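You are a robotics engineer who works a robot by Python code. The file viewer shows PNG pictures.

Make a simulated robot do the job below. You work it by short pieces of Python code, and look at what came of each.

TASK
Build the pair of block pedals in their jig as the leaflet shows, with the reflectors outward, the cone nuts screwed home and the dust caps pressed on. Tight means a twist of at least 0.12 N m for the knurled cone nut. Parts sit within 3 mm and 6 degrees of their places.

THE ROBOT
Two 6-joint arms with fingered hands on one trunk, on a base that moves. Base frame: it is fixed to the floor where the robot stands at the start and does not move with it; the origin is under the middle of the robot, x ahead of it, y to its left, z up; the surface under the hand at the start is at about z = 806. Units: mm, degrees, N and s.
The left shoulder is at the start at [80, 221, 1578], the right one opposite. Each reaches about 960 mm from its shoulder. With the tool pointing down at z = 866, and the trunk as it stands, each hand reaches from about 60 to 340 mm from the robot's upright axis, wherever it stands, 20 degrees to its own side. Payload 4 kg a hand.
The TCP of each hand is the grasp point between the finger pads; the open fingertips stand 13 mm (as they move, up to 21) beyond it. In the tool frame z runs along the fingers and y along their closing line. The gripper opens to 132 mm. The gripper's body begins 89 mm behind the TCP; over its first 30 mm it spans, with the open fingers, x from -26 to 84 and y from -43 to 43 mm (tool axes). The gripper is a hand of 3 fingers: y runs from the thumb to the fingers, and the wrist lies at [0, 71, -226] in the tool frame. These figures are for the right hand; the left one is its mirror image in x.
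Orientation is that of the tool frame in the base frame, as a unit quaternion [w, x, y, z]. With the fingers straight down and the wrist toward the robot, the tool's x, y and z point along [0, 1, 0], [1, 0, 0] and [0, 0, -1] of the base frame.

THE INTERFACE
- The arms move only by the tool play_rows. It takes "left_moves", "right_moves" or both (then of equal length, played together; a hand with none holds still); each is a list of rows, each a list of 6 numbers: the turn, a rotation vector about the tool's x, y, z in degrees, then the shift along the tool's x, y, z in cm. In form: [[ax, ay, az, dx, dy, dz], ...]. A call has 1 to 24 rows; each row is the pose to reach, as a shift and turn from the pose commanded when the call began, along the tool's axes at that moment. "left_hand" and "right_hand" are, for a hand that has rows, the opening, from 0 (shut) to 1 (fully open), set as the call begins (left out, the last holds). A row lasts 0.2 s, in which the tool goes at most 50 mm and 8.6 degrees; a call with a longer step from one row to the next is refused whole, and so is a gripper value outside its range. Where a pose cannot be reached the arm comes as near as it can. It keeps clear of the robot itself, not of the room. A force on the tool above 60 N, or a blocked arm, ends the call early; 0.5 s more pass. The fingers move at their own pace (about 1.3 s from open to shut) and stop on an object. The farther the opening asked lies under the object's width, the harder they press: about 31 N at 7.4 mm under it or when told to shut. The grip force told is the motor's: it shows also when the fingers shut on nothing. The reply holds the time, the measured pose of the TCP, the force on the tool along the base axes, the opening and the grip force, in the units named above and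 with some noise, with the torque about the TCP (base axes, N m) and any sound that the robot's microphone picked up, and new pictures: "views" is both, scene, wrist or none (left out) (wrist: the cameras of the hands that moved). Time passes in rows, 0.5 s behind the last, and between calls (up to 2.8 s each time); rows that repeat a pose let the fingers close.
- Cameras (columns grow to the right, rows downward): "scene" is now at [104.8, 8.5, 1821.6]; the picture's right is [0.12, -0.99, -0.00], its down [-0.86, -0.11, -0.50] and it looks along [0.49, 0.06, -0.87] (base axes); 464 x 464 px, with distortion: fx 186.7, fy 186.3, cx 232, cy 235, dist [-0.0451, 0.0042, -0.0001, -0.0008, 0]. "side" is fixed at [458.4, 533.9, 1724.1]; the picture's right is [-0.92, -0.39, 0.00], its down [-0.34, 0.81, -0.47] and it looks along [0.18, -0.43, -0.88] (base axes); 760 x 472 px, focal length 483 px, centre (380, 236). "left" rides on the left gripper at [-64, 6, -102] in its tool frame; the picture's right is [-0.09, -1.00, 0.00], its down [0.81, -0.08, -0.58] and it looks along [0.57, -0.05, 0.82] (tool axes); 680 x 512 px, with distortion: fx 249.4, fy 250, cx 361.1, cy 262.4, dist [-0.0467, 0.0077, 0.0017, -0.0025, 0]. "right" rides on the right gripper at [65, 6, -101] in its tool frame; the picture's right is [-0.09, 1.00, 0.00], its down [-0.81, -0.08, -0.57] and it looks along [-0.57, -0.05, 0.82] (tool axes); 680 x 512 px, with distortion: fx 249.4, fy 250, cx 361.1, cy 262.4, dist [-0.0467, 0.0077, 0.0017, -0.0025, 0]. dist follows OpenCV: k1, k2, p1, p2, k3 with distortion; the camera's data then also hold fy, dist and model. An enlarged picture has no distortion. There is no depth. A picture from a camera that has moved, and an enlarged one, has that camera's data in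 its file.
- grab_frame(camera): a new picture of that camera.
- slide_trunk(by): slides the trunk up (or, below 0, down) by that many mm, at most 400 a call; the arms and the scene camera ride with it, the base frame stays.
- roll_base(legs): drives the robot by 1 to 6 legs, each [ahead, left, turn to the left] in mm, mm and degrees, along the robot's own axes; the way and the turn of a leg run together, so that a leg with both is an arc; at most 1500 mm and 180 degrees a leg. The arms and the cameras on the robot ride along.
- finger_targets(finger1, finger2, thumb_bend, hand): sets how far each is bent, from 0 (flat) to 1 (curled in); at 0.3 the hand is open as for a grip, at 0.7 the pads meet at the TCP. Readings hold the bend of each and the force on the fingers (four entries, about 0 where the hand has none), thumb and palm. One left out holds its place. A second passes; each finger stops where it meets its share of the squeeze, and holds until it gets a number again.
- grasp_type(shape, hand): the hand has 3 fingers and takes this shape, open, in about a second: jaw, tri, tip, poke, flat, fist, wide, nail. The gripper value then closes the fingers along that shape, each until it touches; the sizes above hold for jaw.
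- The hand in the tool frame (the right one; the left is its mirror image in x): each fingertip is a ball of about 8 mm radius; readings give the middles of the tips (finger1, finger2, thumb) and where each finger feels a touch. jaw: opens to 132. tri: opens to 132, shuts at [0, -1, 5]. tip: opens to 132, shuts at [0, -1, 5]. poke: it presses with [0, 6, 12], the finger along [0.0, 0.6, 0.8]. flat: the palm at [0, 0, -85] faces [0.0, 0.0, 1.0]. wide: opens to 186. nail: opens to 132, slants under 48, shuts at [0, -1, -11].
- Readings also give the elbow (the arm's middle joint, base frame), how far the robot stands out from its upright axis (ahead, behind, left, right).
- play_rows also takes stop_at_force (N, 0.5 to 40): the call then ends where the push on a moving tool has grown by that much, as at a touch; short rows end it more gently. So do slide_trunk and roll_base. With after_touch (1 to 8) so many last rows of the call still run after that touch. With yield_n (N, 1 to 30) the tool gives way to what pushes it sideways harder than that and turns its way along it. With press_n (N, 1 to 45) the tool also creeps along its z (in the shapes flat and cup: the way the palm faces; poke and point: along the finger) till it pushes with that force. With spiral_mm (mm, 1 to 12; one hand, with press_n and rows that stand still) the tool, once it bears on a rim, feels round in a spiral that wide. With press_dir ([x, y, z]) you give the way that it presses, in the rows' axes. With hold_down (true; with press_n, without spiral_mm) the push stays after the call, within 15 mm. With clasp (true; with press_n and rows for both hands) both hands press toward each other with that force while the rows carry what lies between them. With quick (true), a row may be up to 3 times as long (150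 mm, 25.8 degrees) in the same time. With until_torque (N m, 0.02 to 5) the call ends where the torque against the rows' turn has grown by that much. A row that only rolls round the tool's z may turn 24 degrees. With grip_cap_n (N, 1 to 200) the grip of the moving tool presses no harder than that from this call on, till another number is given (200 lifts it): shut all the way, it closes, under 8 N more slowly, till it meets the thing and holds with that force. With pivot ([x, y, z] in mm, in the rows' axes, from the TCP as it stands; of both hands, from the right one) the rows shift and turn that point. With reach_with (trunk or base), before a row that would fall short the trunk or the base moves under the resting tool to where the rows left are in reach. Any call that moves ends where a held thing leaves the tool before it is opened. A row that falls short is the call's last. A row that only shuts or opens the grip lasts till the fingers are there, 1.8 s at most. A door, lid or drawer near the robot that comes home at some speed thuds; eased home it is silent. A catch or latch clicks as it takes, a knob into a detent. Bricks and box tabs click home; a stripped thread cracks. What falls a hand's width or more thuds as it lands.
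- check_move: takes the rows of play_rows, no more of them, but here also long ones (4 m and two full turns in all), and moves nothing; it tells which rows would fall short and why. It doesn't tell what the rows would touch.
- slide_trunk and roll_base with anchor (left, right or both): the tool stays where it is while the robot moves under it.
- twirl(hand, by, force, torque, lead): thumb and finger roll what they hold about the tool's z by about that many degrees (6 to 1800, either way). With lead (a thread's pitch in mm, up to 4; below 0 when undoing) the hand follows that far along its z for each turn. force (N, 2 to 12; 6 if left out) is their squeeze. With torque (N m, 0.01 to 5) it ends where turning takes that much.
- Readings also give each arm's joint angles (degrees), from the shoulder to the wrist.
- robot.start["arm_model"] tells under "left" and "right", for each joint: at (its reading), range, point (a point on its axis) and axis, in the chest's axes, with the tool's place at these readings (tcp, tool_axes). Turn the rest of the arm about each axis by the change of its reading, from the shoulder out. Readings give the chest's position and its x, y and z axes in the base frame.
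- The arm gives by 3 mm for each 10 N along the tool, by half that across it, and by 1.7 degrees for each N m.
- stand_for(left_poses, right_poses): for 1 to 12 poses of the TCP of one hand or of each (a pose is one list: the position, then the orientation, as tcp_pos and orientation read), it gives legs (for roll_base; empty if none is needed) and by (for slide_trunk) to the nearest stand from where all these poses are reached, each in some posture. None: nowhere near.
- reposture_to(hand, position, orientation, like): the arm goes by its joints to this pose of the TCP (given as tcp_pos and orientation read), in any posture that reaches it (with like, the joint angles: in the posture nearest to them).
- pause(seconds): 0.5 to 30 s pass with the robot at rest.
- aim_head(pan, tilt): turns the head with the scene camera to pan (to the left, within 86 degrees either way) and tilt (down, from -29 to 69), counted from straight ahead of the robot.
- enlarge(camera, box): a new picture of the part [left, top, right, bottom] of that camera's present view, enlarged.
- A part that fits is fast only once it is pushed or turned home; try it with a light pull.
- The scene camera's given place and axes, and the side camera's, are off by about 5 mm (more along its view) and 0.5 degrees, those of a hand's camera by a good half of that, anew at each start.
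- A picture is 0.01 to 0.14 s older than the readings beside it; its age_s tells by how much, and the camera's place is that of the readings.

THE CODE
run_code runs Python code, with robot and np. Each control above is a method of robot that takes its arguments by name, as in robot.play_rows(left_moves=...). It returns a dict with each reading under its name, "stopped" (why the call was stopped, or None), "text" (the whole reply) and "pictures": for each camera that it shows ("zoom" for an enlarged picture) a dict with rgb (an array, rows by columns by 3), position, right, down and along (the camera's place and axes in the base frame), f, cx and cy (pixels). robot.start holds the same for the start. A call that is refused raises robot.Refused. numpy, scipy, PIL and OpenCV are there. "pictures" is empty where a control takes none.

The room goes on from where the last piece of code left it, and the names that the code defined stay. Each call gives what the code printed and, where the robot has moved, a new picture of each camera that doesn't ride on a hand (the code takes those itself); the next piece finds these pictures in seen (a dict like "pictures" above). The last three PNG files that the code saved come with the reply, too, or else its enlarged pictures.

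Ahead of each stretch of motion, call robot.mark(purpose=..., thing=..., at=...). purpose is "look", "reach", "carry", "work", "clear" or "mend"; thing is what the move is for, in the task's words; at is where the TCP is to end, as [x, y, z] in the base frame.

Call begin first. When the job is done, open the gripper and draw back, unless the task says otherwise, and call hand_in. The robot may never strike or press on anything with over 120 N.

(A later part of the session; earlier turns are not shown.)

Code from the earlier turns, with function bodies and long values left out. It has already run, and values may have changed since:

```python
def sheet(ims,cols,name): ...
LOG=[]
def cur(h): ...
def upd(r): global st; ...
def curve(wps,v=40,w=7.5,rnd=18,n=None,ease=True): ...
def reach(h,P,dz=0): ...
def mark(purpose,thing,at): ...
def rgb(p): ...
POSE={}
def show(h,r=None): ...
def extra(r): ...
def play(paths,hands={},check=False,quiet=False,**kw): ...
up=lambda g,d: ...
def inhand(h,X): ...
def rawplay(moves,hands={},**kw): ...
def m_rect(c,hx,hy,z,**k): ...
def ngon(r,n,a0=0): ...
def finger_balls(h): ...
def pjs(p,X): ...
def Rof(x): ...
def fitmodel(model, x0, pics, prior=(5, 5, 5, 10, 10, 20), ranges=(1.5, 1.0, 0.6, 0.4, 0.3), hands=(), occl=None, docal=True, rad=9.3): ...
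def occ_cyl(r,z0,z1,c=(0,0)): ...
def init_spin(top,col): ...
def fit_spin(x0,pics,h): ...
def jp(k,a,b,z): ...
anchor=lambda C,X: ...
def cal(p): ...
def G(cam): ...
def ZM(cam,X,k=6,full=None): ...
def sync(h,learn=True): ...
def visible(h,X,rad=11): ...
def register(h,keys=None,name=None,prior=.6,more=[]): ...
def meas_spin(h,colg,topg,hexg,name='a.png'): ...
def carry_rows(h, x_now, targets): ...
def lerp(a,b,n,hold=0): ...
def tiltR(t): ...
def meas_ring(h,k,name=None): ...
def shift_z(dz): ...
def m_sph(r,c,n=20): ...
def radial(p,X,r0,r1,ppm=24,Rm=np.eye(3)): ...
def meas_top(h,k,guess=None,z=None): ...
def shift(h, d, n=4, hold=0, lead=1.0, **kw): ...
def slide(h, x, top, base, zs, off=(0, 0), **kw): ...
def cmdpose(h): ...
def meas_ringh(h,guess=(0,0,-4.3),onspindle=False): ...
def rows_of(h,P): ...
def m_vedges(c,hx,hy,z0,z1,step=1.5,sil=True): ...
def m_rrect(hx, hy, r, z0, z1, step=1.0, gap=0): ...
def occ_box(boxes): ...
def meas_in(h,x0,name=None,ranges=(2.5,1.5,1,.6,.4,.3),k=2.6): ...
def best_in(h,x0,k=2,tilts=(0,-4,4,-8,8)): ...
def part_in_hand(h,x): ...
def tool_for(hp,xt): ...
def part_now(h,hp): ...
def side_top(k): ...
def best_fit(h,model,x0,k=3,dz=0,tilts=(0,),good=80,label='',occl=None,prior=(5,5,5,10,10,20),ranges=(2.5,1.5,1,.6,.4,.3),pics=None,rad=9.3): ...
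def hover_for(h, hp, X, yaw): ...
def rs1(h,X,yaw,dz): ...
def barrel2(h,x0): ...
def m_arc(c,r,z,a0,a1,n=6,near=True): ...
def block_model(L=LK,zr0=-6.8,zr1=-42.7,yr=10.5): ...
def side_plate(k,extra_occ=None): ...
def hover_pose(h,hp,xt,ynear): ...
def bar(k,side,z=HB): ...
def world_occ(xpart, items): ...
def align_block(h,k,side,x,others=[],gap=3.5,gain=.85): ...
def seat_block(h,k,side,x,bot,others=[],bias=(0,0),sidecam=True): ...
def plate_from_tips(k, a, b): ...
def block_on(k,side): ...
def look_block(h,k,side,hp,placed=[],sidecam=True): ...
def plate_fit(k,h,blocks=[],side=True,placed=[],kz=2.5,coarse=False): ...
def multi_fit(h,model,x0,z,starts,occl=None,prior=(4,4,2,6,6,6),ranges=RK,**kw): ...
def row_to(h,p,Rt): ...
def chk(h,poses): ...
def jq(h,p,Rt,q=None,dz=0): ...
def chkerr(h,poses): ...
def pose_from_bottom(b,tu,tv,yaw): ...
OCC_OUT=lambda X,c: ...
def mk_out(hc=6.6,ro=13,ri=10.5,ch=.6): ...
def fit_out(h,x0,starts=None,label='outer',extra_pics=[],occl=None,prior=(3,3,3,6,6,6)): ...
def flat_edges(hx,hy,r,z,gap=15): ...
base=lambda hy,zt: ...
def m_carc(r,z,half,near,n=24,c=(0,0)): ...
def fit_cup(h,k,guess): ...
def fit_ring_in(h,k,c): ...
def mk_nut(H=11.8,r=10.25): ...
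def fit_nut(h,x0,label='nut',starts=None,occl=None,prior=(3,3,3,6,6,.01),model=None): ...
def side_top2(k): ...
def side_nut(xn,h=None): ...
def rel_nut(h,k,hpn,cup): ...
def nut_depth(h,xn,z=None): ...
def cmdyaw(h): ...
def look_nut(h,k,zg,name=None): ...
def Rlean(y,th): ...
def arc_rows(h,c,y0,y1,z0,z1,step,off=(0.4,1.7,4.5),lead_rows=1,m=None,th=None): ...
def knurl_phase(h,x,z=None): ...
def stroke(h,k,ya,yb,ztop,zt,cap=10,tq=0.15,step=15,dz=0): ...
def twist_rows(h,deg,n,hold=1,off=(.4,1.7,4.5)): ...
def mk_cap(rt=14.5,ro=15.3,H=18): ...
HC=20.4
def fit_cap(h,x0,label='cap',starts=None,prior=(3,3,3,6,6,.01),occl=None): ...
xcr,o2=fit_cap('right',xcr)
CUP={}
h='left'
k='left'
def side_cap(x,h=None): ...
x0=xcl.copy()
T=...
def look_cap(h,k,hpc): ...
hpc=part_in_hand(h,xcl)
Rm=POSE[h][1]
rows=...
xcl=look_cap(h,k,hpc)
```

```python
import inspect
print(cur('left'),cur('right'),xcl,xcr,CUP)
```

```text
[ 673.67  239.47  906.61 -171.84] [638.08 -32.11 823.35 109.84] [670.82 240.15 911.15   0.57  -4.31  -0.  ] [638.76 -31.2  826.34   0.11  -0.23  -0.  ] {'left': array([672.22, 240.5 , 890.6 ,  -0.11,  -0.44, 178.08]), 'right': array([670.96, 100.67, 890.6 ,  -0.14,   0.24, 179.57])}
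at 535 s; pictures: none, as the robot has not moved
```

```python
sync('right'); register('right'); show('right'); show('left')
xcr2,o=fit_cap('right',xcr)
f=G('right'); 
sheet([o,rgb(f) if False else o],2,'a.png')
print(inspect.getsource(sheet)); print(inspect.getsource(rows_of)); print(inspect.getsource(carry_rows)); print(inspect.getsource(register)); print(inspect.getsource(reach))
```

```text
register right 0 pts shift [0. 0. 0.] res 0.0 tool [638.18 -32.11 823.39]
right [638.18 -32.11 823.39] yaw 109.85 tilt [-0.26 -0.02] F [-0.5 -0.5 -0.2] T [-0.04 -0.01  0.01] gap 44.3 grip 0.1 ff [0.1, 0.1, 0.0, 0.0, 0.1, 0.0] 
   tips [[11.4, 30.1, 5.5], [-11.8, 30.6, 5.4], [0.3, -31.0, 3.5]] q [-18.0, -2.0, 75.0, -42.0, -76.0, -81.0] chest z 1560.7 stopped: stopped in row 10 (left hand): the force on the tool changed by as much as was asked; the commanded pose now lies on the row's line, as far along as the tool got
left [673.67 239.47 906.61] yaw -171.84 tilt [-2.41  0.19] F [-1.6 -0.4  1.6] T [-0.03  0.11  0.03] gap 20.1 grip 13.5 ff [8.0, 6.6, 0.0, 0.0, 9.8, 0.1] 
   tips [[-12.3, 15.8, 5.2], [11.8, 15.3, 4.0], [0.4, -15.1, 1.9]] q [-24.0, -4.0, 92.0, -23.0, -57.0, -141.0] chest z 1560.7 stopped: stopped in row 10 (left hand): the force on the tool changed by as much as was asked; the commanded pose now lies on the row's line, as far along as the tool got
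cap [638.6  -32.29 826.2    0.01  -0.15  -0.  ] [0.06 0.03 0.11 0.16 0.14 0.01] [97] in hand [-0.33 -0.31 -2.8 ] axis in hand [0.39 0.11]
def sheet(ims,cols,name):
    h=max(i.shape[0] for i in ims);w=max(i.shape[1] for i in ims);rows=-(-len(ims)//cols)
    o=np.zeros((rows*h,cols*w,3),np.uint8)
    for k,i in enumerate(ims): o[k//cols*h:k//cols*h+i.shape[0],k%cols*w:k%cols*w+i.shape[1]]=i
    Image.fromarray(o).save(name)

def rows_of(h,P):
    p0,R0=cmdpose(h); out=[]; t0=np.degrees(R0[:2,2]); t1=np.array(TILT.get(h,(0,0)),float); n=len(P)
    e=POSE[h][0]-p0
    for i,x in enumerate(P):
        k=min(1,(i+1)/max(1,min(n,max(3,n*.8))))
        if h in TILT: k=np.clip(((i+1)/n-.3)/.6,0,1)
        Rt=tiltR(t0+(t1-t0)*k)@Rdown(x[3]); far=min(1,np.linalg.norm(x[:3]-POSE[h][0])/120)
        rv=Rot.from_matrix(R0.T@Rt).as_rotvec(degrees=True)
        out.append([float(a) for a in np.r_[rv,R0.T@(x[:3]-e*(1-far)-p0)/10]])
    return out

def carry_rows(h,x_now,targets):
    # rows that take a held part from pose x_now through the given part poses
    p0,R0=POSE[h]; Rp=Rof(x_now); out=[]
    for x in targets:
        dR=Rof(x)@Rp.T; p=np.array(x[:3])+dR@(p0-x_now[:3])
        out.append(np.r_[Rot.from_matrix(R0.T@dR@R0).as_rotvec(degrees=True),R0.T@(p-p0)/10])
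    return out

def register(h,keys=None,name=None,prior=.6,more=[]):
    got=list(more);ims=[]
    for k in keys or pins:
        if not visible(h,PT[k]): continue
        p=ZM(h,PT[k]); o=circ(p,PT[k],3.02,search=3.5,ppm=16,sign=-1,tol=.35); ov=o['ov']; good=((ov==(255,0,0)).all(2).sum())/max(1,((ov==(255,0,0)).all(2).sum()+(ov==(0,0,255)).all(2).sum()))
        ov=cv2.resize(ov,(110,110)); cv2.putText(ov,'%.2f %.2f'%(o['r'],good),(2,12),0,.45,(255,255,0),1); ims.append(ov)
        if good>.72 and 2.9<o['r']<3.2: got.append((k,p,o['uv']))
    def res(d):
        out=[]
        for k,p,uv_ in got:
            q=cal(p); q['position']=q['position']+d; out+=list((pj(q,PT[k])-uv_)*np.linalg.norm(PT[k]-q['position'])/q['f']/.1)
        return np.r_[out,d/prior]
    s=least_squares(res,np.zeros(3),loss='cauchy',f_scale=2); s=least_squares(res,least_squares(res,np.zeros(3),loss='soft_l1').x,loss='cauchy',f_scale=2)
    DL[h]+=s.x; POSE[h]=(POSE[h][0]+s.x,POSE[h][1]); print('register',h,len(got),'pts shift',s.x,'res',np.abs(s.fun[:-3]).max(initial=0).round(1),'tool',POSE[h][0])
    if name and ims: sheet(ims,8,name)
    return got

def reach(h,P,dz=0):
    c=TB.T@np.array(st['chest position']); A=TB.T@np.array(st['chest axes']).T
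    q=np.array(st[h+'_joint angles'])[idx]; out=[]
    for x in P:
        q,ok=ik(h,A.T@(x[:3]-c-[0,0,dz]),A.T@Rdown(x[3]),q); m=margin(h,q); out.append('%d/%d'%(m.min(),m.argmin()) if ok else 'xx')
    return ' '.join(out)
at 535 s; pictures: a.png
```

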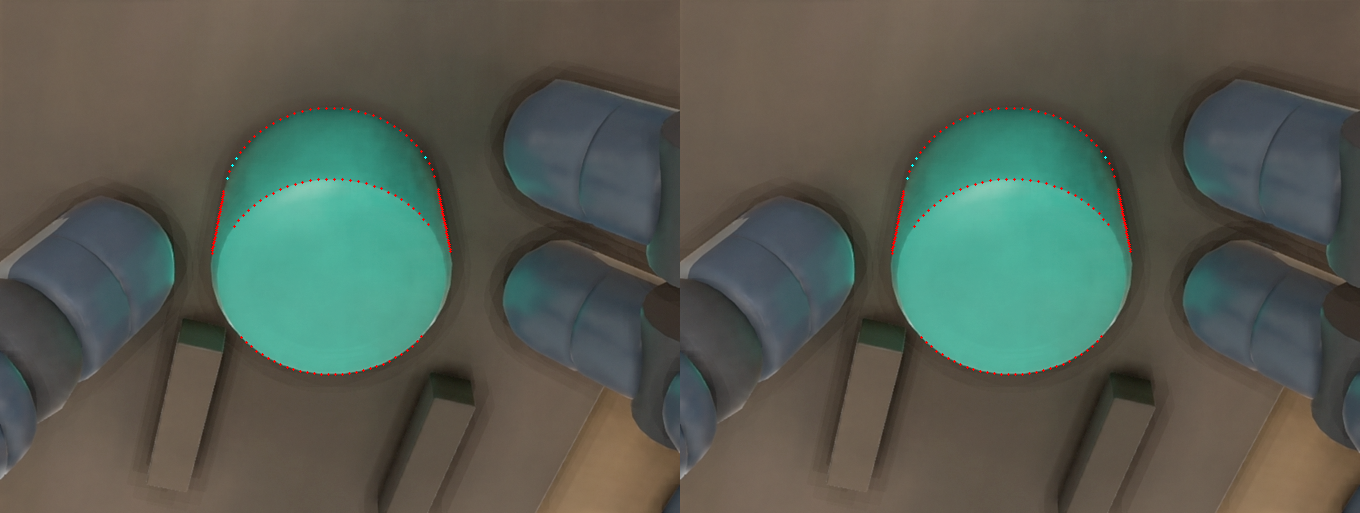

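```python
mark('clear','dust cap on the left pedal',cur('left'))
r=rawplay({'left':[[0]*6]},hands={'left':46/132})
register('left')
xcl2,o1=fit_cap('left',np.r_[672.2,240.5,911.1,0,0,0])
print('bottom',xcl2[:3]+Rof(xcl2)@[0,0,-HC])
sheet([o1,side_cap(xcl2,'left')],2,'a.png')
```

```text
left [674.03 240.38 905.48] yaw -171.80 tilt [-2.21  0.32] F [ 0.6  0.  -0.5] T [ 0.01 -0.01  0.  ] gap 45.1 grip 0.0 ff [0.1, 0.0, 0.1, 0.0, 0.0, 0.1] 
   tips [[-12.3, 30.2, 4.6], [12.5, 30.8, 4.8], [0.1, -32.2, 3.9]] q [-24.0, -4.0, 92.0, -24.0, -57.0, -141.0] chest z 1560.8 stopped: None
  >> left_mean force: [-0.3, -0.05, 0.98]
  >> right_mean force: [0.1, -0.05, -0.14]
register left 7 pts shift [-0.76 -0.63  0.63] res 2.8 tool [673.27 239.75 906.11]
cap [672.2  240.9  910.92  -0.07  -0.18  -0.  ] [0.03 0.06 0.1  0.13 0.15 0.01] [93] in hand [-1.35  1.07 -4.76] axis in hand [-0.73  2.31]
bottom [672.26 240.88 890.52]
side cap [672.28 240.88 910.92  -0.19  -0.24  -0.  ] [95]
at 537 s; pictures: scene, side, a.png
```

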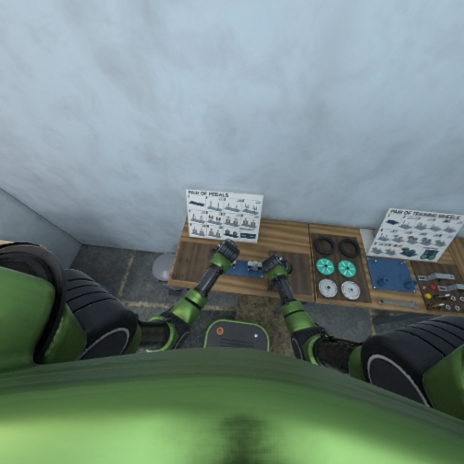

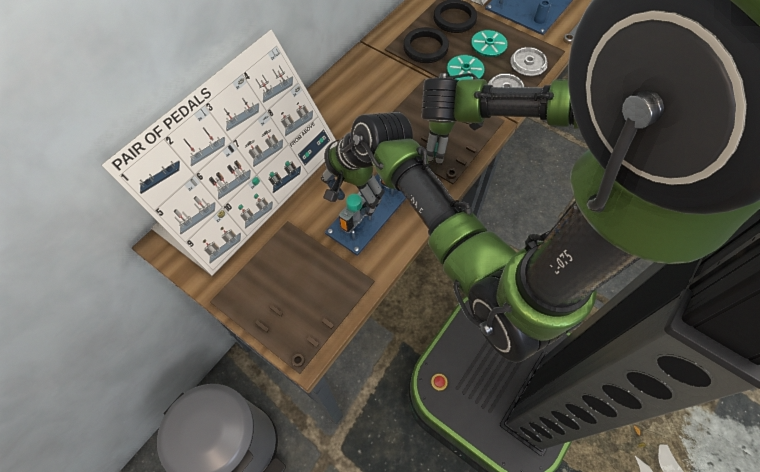

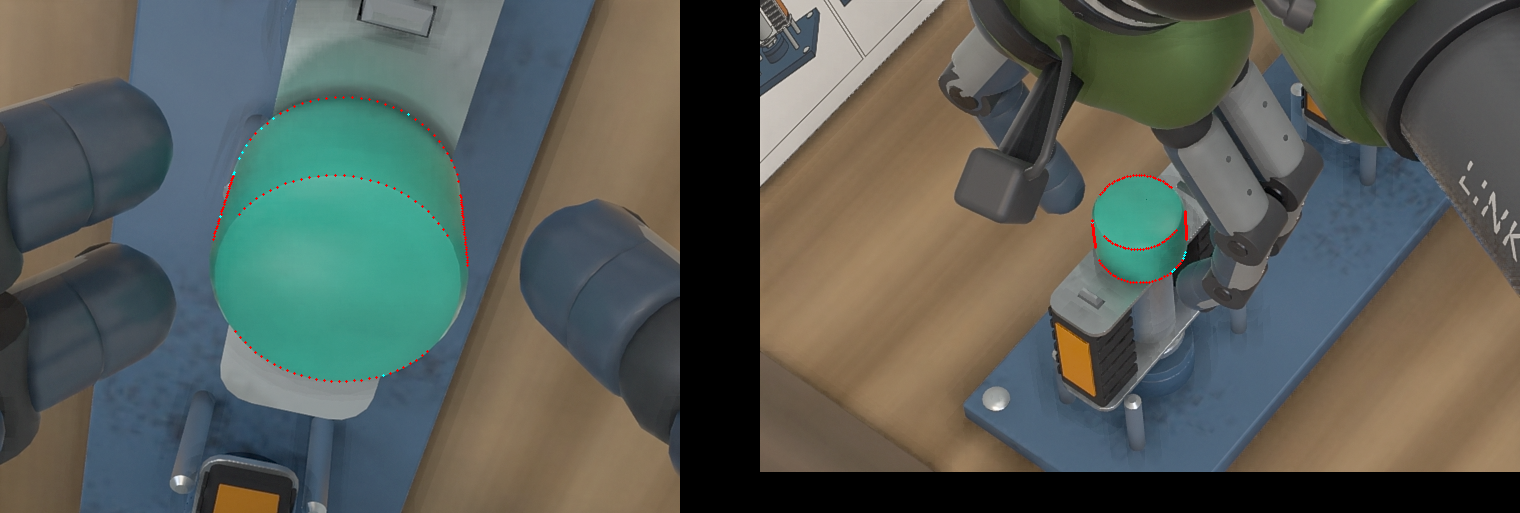

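```python
mark('reach','dust cap for the right pedal',cur('right'))
r=rawplay({'right':[[0]*6]},hands={'right':0},grip_cap_n=14)
xcr,o=fit_cap('right',xcr2)
hpr=part_in_hand('right',xcr)
print(hpr[0],np.degrees(hpr[1][:2,2]))
sheet([o],1,'a.png')
```

```text
right [637.95 -32.07 823.29] yaw 109.85 tilt [-0.27 -0.03] F [-0.5 -0.9  0.2] T [-0.03  0.   -0.02] gap 23.9 grip 10.0 ff [4.1, 4.9, 0.1, 0.0, 8.6, 0.0] 
   tips [[11.4, 18.5, 4.8], [-12.2, 21.1, 5.8], [0.2, -18.7, 3.4]] q [-18.0, -2.0, 75.0, -42.0, -76.0, -81.0] chest z 1560.8 stopped: None
  >> left_mean force: [0.16, -0.16, 0.03]
  >> right_mean force: [-0.14, -0.22, 0.15]
  >> right_touch: [[9.0, 12.9, 4.3], [-10.1, 15.1, 4.2], [-2.0, -12.7, 3.1]]
cap [637.83 -28.68 826.77  -1.83  -0.73  -0.  ] [0.07 0.04 0.14 0.19 0.17 0.01] [98] in hand [-1.02  3.23 -3.49] axis in hand [0.32 2.04]
[-1.02  3.23 -3.49] [0.32 2.04]
at 538 s; pictures: scene, side, a.png
```

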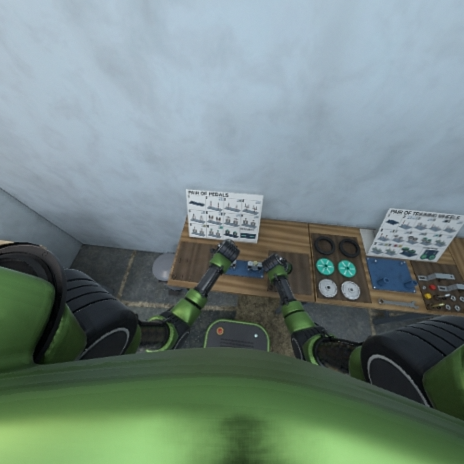

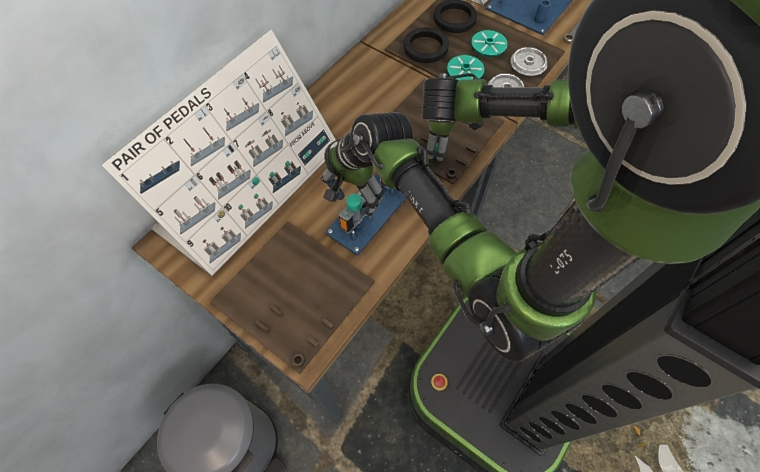

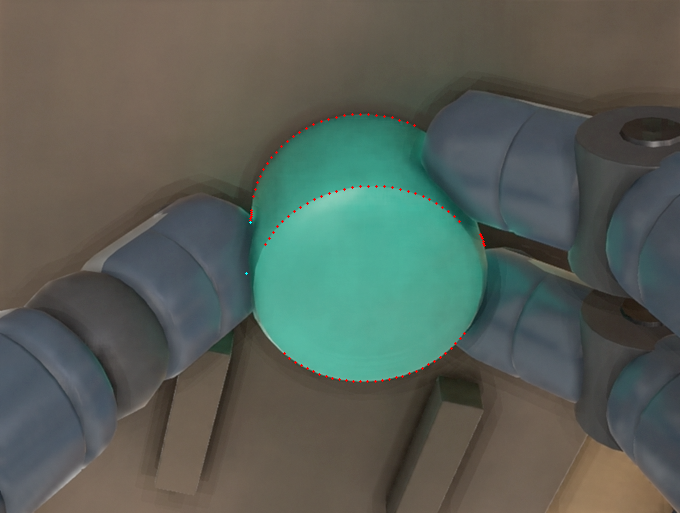

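```python
gl=cur('left'); gr=cur('right')
g,tl=hover_for('right',hpr,np.r_[CUP['right'][:2],936],172)
print(g,tl)
PL=curve([gl,up(gl,42),[640,400,975,-160]],v=28,n=14)
PR=curve([gr,up(gr,45),[650,10,938,140],g+[0,-20,6,-6],g],v=28,n=14)
print(PL.round(),PR.round())
TILT={'right':tl}
play({'left':PL,'right':PR},check=True)
TILT={}
sheet([o],1,'a.png')
```

```text
[673.89  99.21 932.41 172.  ] (np.float64(-2.0615013768133332), np.float64(-0.03582491194994985))
[[ 673.  240.  915. -172.]
 [ 673.  240.  931. -172.]
 [ 672.  245.  945. -171.]
 [ 669.  259.  951. -170.]
 [ 666.  275.  954. -169.]
 [ 663.  290.  957. -168.]
 [ 660.  306.  959. -167.]
 [ 656.  321.  962. -166.]
 [ 653.  337.  964. -165.]
 [ 650.  352.  967. -164.]
 [ 647.  368.  970. -162.]
 [ 644.  383.  972. -161.]
 [ 641.  395.  974. -160.]
 [ 640.  400.  975. -160.]] [[638. -32. 835. 110.]
 [638. -32. 857. 110.]
 [639. -27. 877. 114.]
 [642. -19. 891. 119.]
 [644. -11. 904. 125.]
 [646.  -3. 917. 131.]
 [649.   6. 930. 137.]
 [653.  17. 937. 143.]
 [658.  32. 938. 148.]
 [663.  48. 938. 154.]
 [668.  63. 938. 160.]
 [673.  79. 938. 166.]
 [674.  92. 934. 170.]
 [674.  99. 932. 172.]]
left 14 32/5 31/5 29/5 28/5 27/5 26/5 24/5 23/5 21/5 20/5 18/5 16/5 15/5 14/5
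right 14 38/4 35/4 34/4 35/4 37/4 38/4 39/4 41/4 44/4 46/4 43/5 39/5 36/5 35/5
every row is in reach
left
at 538 s; pictures: scene, side, a.png
```

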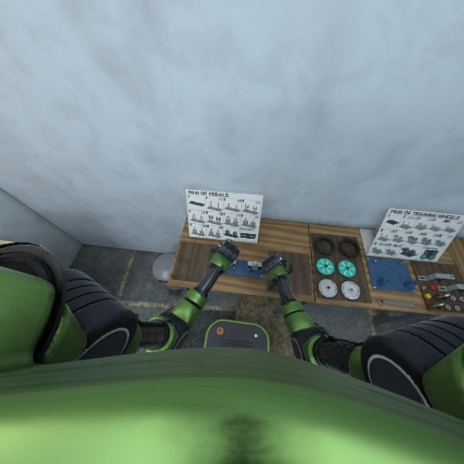

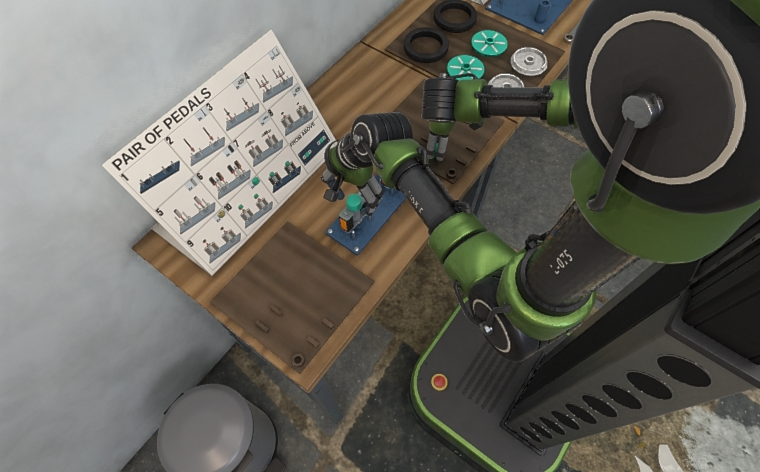

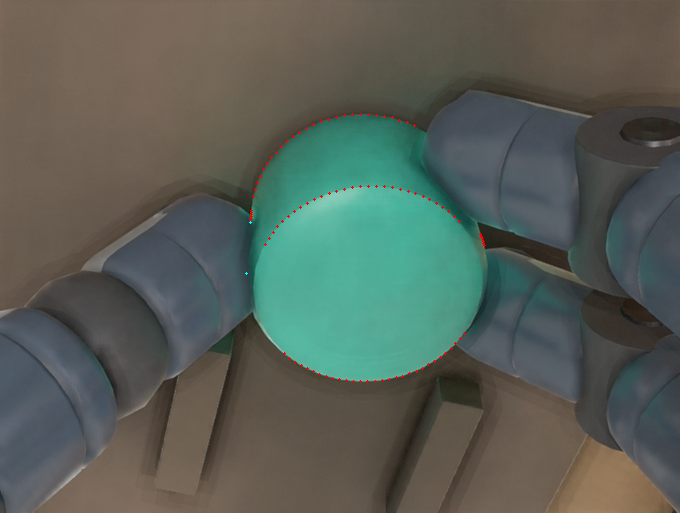

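```python
PL=curve([gl,up(gl,42),[635,385,975,gl[3]]],v=28,n=14)
mark('carry','dust cap to the right pedal',g)
TILT={'right':tl}
r=play({'left':PL,'right':PR})
TILT={}
xcr=look_cap('right','right',hpr)
```

```text
left [636.25 384.56 973.81] yaw -171.79 tilt [-0.19  0.13] F [ 0.  -0.6 -0.8] T [-0.03  0.    0.02] gap 45.2 grip 0.1 ff [0.0, 0.0, 0.1, 0.0, 0.0, 0.1] 
   tips [[-12.3, 30.2, 4.6], [12.5, 30.8, 4.8], [0.1, -32.2, 3.9]] q [0.0, -16.0, 114.0, -6.0, -59.0, -170.0] chest z 1561.6 stopped: None
   miss [ 1.25 -0.44 -1.19  0.01]
right [674.7  101.17 931.62] yaw 172.22 tilt [-2.06  0.12] F [ 0.4 -0.3  0.5] T [-0.02  0.01  0.01] gap 23.8 grip 9.7 ff [4.3, 5.1, 0.1, 0.1, 8.6, 0.0] 
   tips [[11.4, 18.5, 4.8], [-12.2, 21.1, 5.8], [0.2, -18.7, 3.4]] q [-29.0, -2.0, 94.0, -24.0, -62.0, -138.0] chest z 1561.6 stopped: None
   miss [ 0.81  1.96 -0.79  0.22]
  >> right_touch: [[9.4, 13.1, 5.0], [-10.1, 15.4, 4.4], [-2.5, -13.2, 2.1]]
register right 7 pts shift [-0.22 -0.4  -0.54] res 28.5 tool [674.48 100.77 931.08]
cap [671.54 102.42 934.43   0.16  -0.55  -0.  ] [0.04 0.08 0.14 0.15 0.23 0.01] [93] in hand [-1.22  3.26 -3.24] axis in hand [0.4  2.58]
bottom [671.74 102.47 914.03] cmd-pose [-0.73 -1.86  1.68]
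plate [671.08 100.82 890.61   0.17   0.12 179.87] [81]
side cap [671.37 102.86 934.43  -0.34  -0.74   0.  ] [96]
at 542 s; pictures: scene, side, a.png
```

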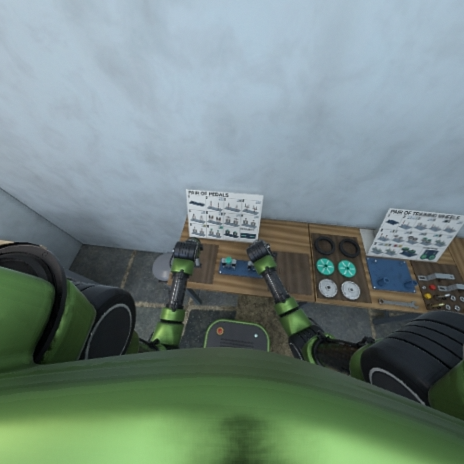

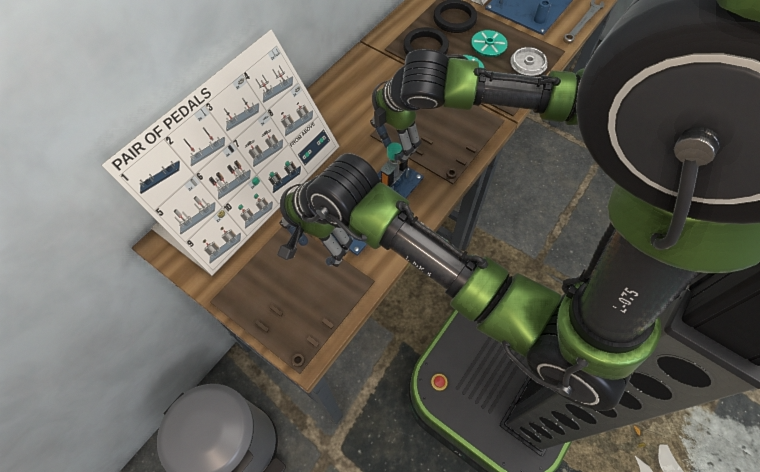

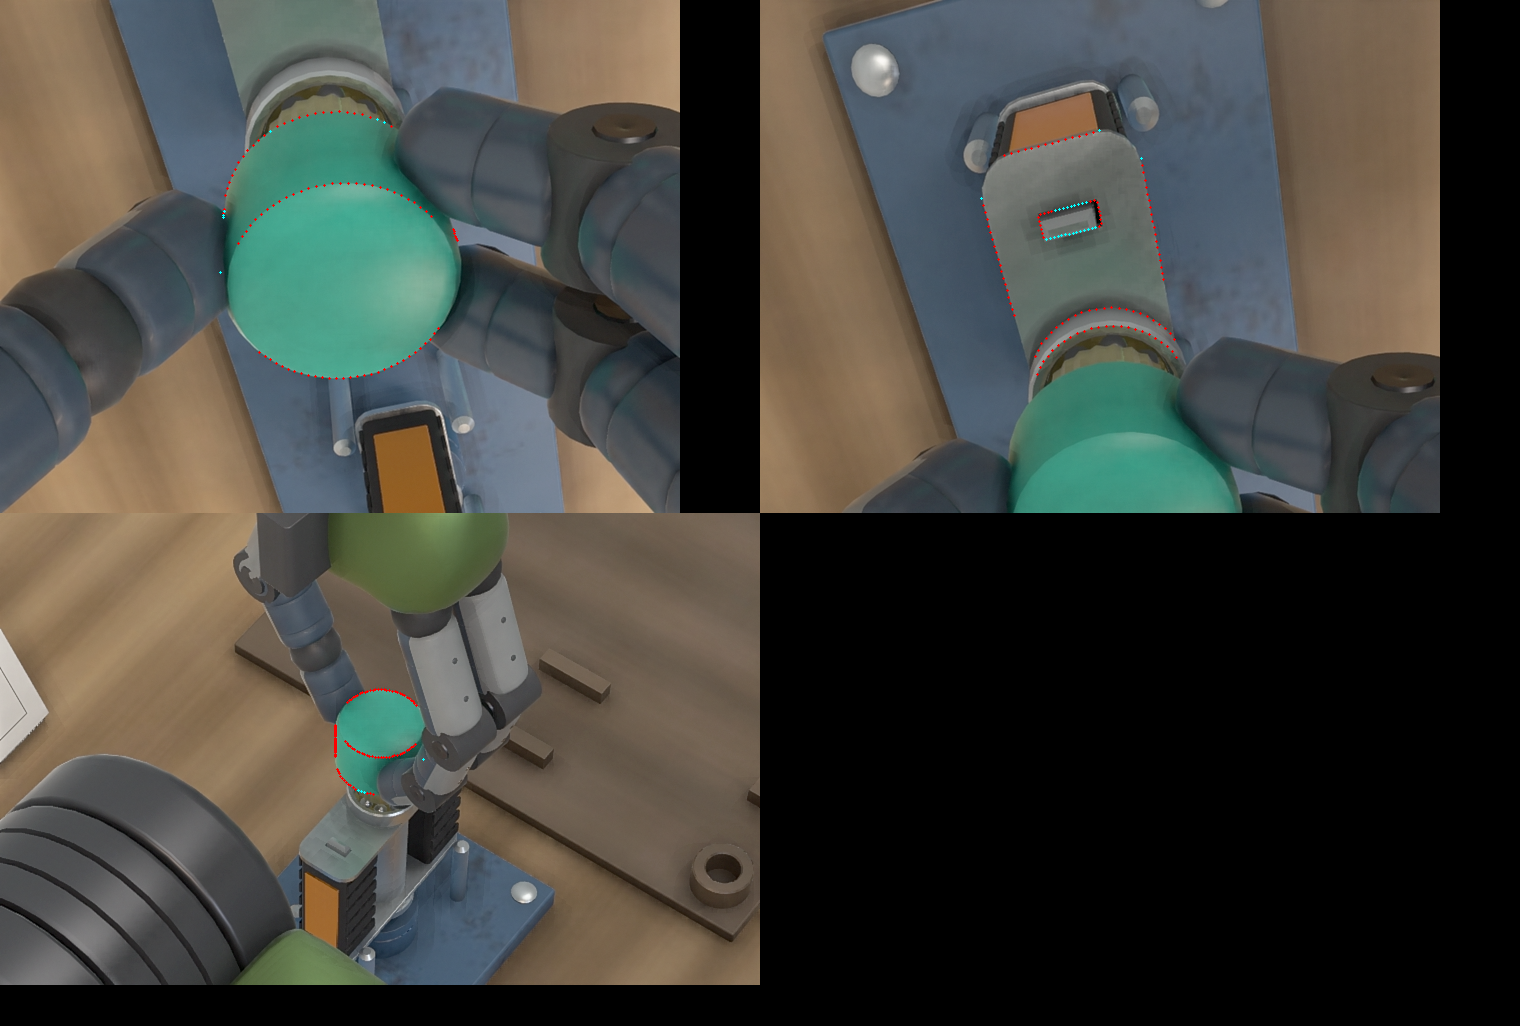

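```python
hpr=part_in_hand('right',xcr)
mark('carry','dust cap onto the right pedal',np.r_[cur('right')[:2]+[-.7,-1.7],907.5])
r=shift('right',[-.3,-.75,-14.3],n=5,lead=.5,stop_at_force=3)
xcr=look_cap('right','right',hpr)
```

```text
right [674.77  98.32 917.98] yaw 172.22 tilt [-2.06  0.13] F [0.2 0.6 0.6] T [-0.02 -0.   -0.02] gap 22.9 grip 9.9 ff [4.0, 4.6, 0.0, 0.0, 8.1, 0.1] 
   tips [[12.1, 18.0, 5.2], [-11.8, 20.1, 4.9], [-0.1, -20.5, 3.8]] q [-29.0, -2.0, 92.0, -25.0, -60.0, -137.0] chest z 1561.6 stopped: None
  >> right_touch: [[9.7, 12.2, 4.7], [-10.6, 14.4, 5.4], [-1.7, -13.5, 3.9]]
register right 5 pts shift [-1.36  0.59  0.37] res 2.5 tool [673.41  98.9  918.35]
cap [671.35 100.65 921.19  -0.06   0.79   0.  ] [0.04 0.08 0.15 0.15 0.23 0.01] [86] in hand [-1.44  2.38 -2.76] axis in hand [-0.02  1.28]
bottom [671.07 100.63 900.79] cmd-pose [ 0.5  -0.32 -0.26]
plate [670.71 101.25 890.6   -0.94   0.15 179.8 ] [75]
side cap [671.36 100.86 921.19  -0.4    0.52   0.  ] [98]
at 543 s; pictures: scene, side, a.png
```

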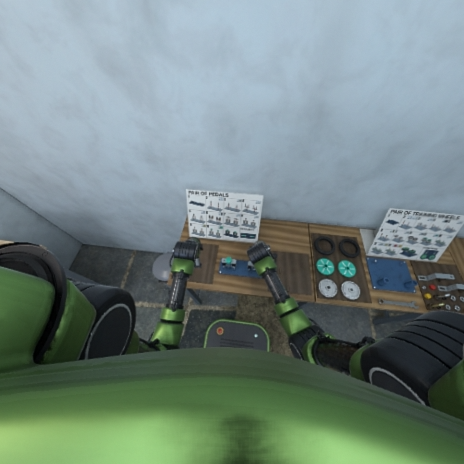

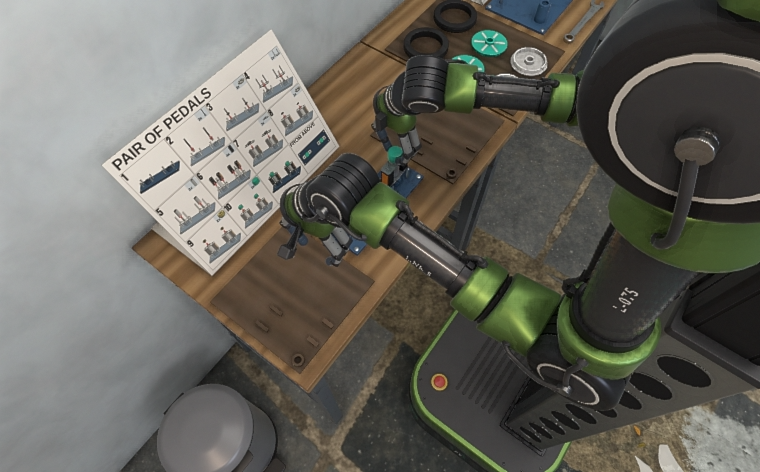

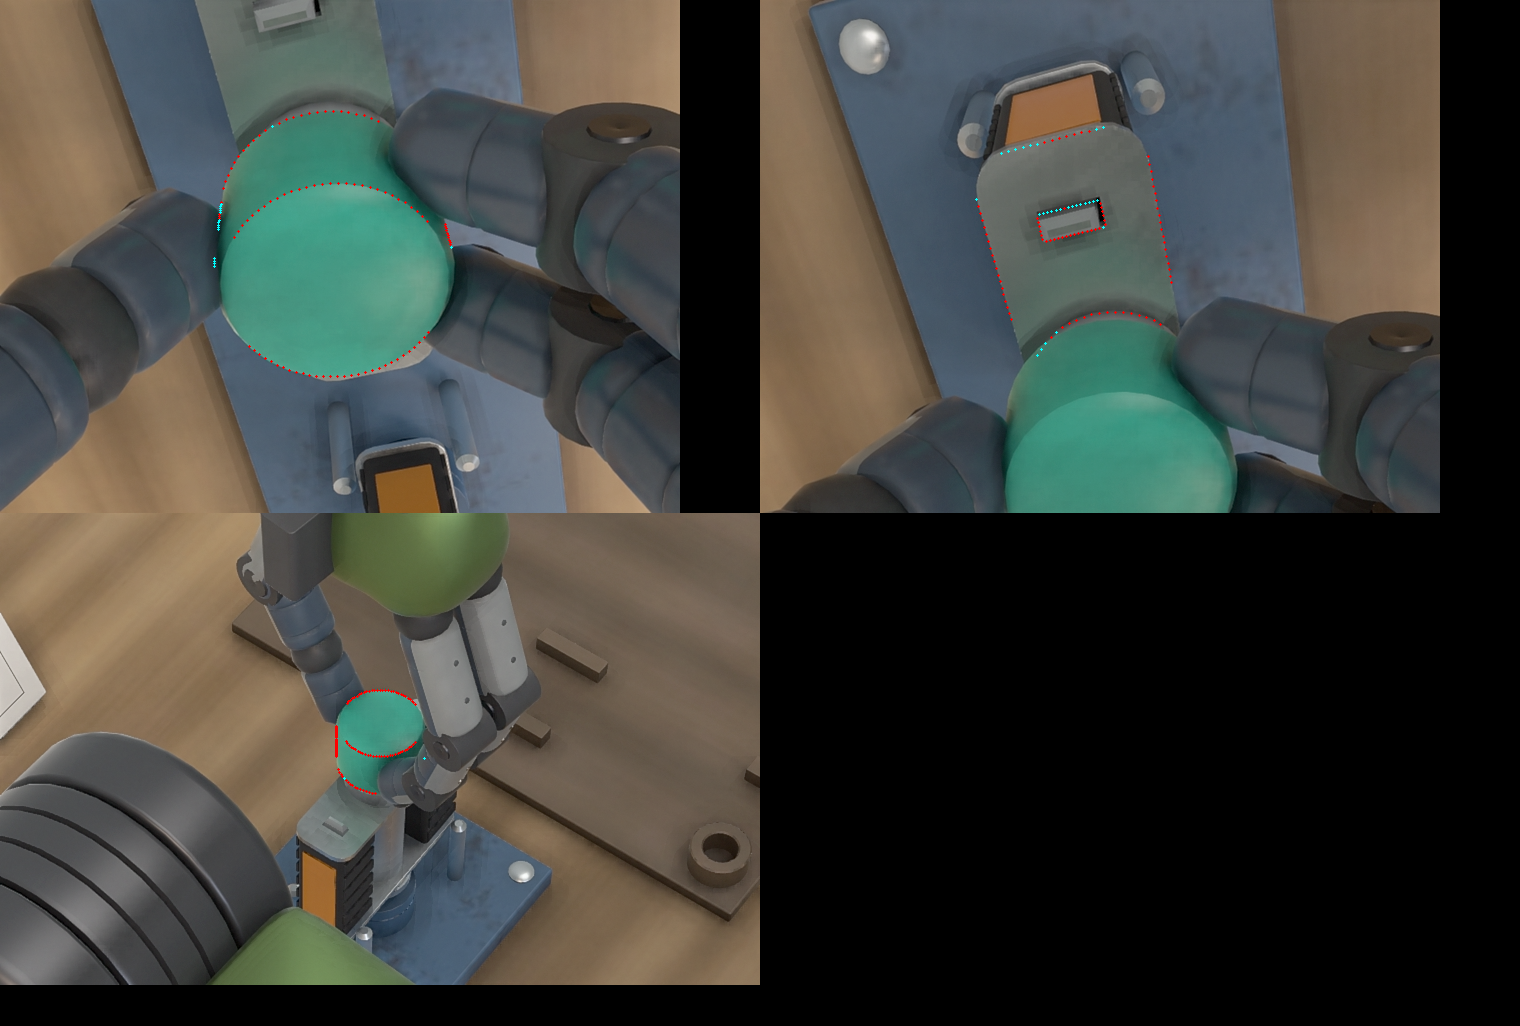

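```python
hpr=part_in_hand('right',xcr)
mark('work','press the dust cap onto the right pedal',np.r_[cur('right')[:2],907])
r=upd(robot.slide_trunk(by=-12,stop_at_force=6))
sync('right'); sync('left'); show('right'); extra(r)
xcr=look_cap('right','right',hpr)
```

```text
right [673.77  99.07 906.82] yaw 172.16 tilt [-2.24  0.06] F [-0.8  0.1  1.7] T [ 0.02  0.01 -0.01] gap 19.6 grip 10.1 ff [2.6, 4.2, 0.0, 0.1, 6.4, 0.0] 
   tips [[10.7, 15.0, 3.3], [-12.2, 17.1, 4.2], [0.6, -15.8, 2.9]] q [-29.0, -2.0, 91.0, -25.0, -60.0, -137.0] chest z 1549.0 stopped: None
  >> right_touch: [[8.2, 12.0, 5.5], [-10.4, 14.5, 4.9], [-1.5, -13.2, 3.0]]
register right 5 pts shift [-0.33  0.32 -0.06] res 1.4 tool [673.43  99.39 906.76]
cap [671.76 101.93 911.22  -0.63  -0.02  -0.  ] [0.05 0.11 0.19 0.19 0.32 0.01] [83] in hand [-2.27  2.18 -4.38] axis in hand [-0.37  2.33]
bottom [671.76 101.71 890.82] cmd-pose [ 0.28 -1.03 -1.15]
plate [671.4  101.36 890.61  -0.85  -0.01 179.87] [58]
side cap [671.39 102.53 911.22  -0.63  -0.12  -0.  ] [91]
at 545 s; pictures: scene, side, a.png
```

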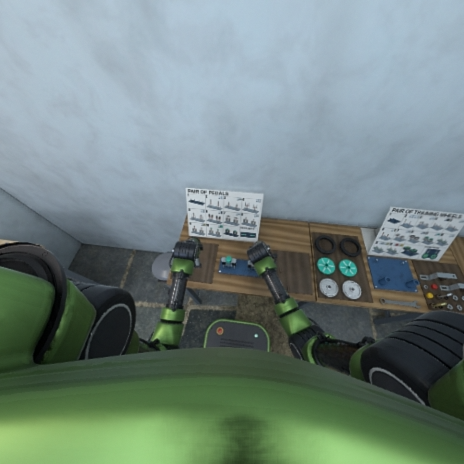

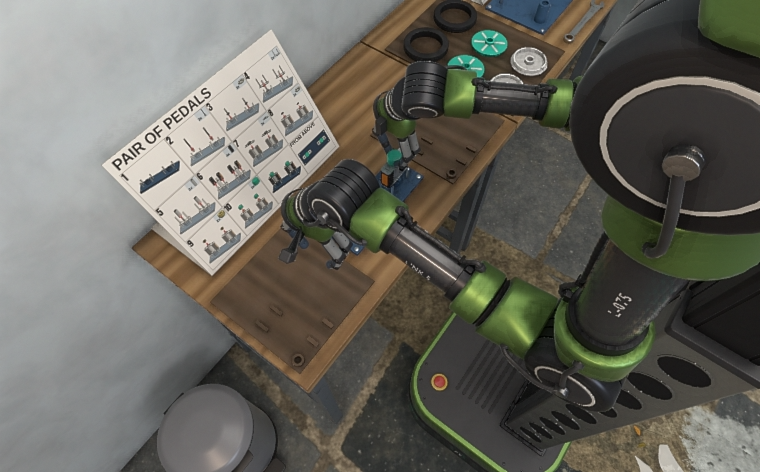

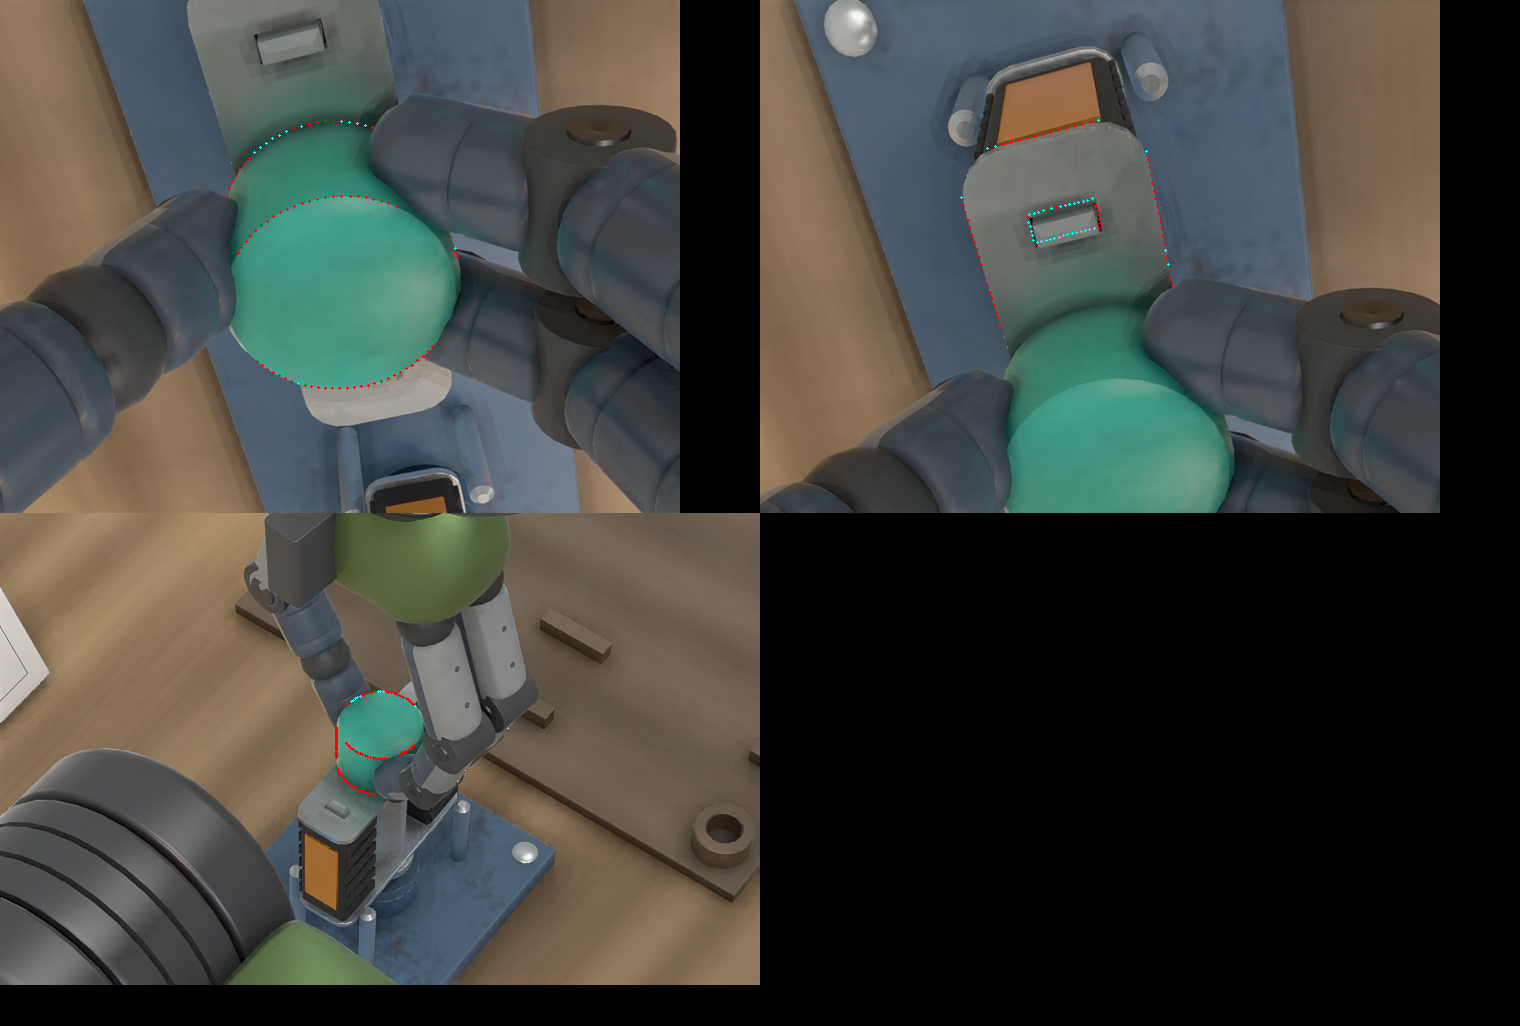

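```python
print(r['text'][:1800])
for i,L in enumerate(LOG[-9:]):
    print(i,L.get('time'),[l for l in L['text'].split('\n') if 'heard' in l or 'stopp' in l or 'mean' in l],np.round(L['left_wrist_force'],1),np.round(L['right_wrist_force'],1))
sheet([o],1,'a.png')
```

```text
time_s: 544.7
left_tcp_pos: [707.4, 225.4, 962.2]
left_orientation: [0.0, -0.674, 0.739, 0.001]
left_wrist_force: [0.5, 0.0, 0.0]
left_wrist_torque: [0.0, -0.01, -0.02]
left_finger_gap: 45.2
left_grasp_force: 0.1
left_shape: tip
left_bend: [0.56, 0.57, 0.56]
left_finger forces: [0.0, 0.0, 0.1, 0.0, 0.1, 0.1]
left_fingertips: [[-12.3, 30.2, 4.6], [12.5, 30.8, 4.8], [0.1, -32.2, 3.9]]
left_joint angles: [0.5, -16.0, 0.0, 114.1, -6.2, -58.7, -170.7]
left_elbow: [300.2, 312.0, 1177.8]
right_tcp_pos: [679.0, -61.8, 907.2]
right_orientation: [-0.011, -0.563, 0.826, 0.014]
right_wrist_force: [-0.8, 0.3, 1.7]
right_wrist_torque: [0.02, 0.01, -0.01]
right_finger_gap: 19.6
right_grasp_force: 10.1
right_shape: tip
right_bend: [0.67, 0.65, 0.65]
right_finger forces: [2.6, 4.2, 0.0, 0.1, 6.4, 0.0]
right_fingertips: [[10.7, 15.0, 3.3], [-12.2, 17.1, 4.2], [0.6, -15.8, 2.9]]
right_touch: [[8.2, 12.0, 5.5], [-10.4, 14.5, 4.9], [-1.5, -13.2, 3.0]]
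right_joint angles: [-28.7, -1.6, 0.0, 91.4, -24.9, -60.2, -137.1]
right_elbow: [285.6, -128.7, 1172.6]
trunk travel left (down, up): [-802.0, 38.0]
robot x, y, heading: [234.1, 97.9, -13.9]
stands out: [531.0, 290.0, 323.0, 318.0]
chest position: [239.2, 101.8, 1549.0]
chest axes: [[0.9709, -0.2394, -0.0012], [0.2394, 0.9709, -0.0003], [0.0012, 0.0, 1.0]]
head pan, tilt: [7.2, 60.0]
0 None [] [ 0.3 -0.7  0. ] [ 0.4  0.3 -0.4]
1 None [] [ 1.   0.2 -0.1] [-0.5  0.7  0.1]
2 None ["stopped in row 6 (left hand): the force on the tool changed by as much as was asked; the commanded pose now lies on the row's line, as far along as the tool got"] [ 0.1 -0.2  0.7] [0.5 0.7 0.5]
3 None ['heard: snap', "stopped in row 10 (left hand): the force on the tool changed by as much as was asked; the commanded pose now lies on the row's line, as far along as the tool got"] [-1.6  0.   1.6] [-0.6 -0.4 -0.2]
4 None ['left_mean force: [-0.3, -0.05, 0.98]', 'right_mean force: [0.1, -0.05, -0.14]'] [ 0.6 -0.1 -0.5] [-0.2 -0.6  0. ]
5 None ['left_mean force: [0.16, -0.16, 0.03]', 'right_mean force: [-0.14, -0.22, 0.15]'] [-0.6  0.3 -0.4] [-0.7 -0.8  0.2]
6 None [] [-0.1 -0.6 -0.8] [ 0.3 -0.4  0.5]
7 None [] [0.3 0.3 0.5] [0.3 0.5 0.6]
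8 None [] [0.5 0.  0. ] [-0.8  0.3  1.7]
at 545 s; pictures: a.png
```

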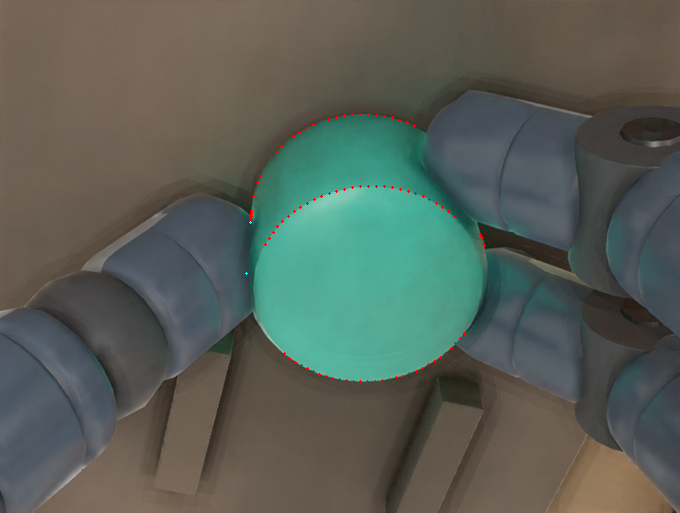

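```python
hpr=part_in_hand('right',xcr)
mark('work','press the dust cap home on the right pedal',np.r_[cur('right')[:2],903])
r=shift('right',[-.2,0,-5],n=5,stop_at_force=7)
xcr=look_cap('right','right',hpr)
```

```text
right [673.39  98.48 904.33] yaw 172.27 tilt [-2.17  0.23] F [-0.3 -0.2  6.7] T [ 0.01  0.06 -0.01] gap 17.5 grip 14.0 ff [4.5, 7.8, 0.1, 0.1, 11.2, 0.1] 
   tips [[12.1, 13.1, 3.6], [-12.1, 16.9, 5.1], [-0.4, -14.9, 2.3]] q [-29.0, -2.0, 91.0, -25.0, -60.0, -137.0] chest z 1549.0 stopped: None
  >> right_touch: [[6.4, 11.3, 11.4], [-11.1, 14.7, 4.5], [-0.3, -11.7, 3.4]]
  >> heard: snap
register right 5 pts shift [0.57 1.66 0.62] res 1.0 tool [673.96 100.13 904.95]
cap [670.34 104.54 910.13  -0.7   -1.82  -0.  ] [0.07 0.13 0.21 0.2  0.43 0.01] [71] in hand [-3.88  4.37 -5.02] axis in hand [-0.39  4.07]
bottom [670.99 104.29 889.74] cmd-pose [-1.18 -2.03 -4.13]
plate [670.87 100.96 890.61  -1.1   -0.3  181.01] [49]
side cap [670.44 103.54 910.13  -1.14  -1.91  -0.  ] [93]
at 546 s; pictures: scene, side, a.png
```

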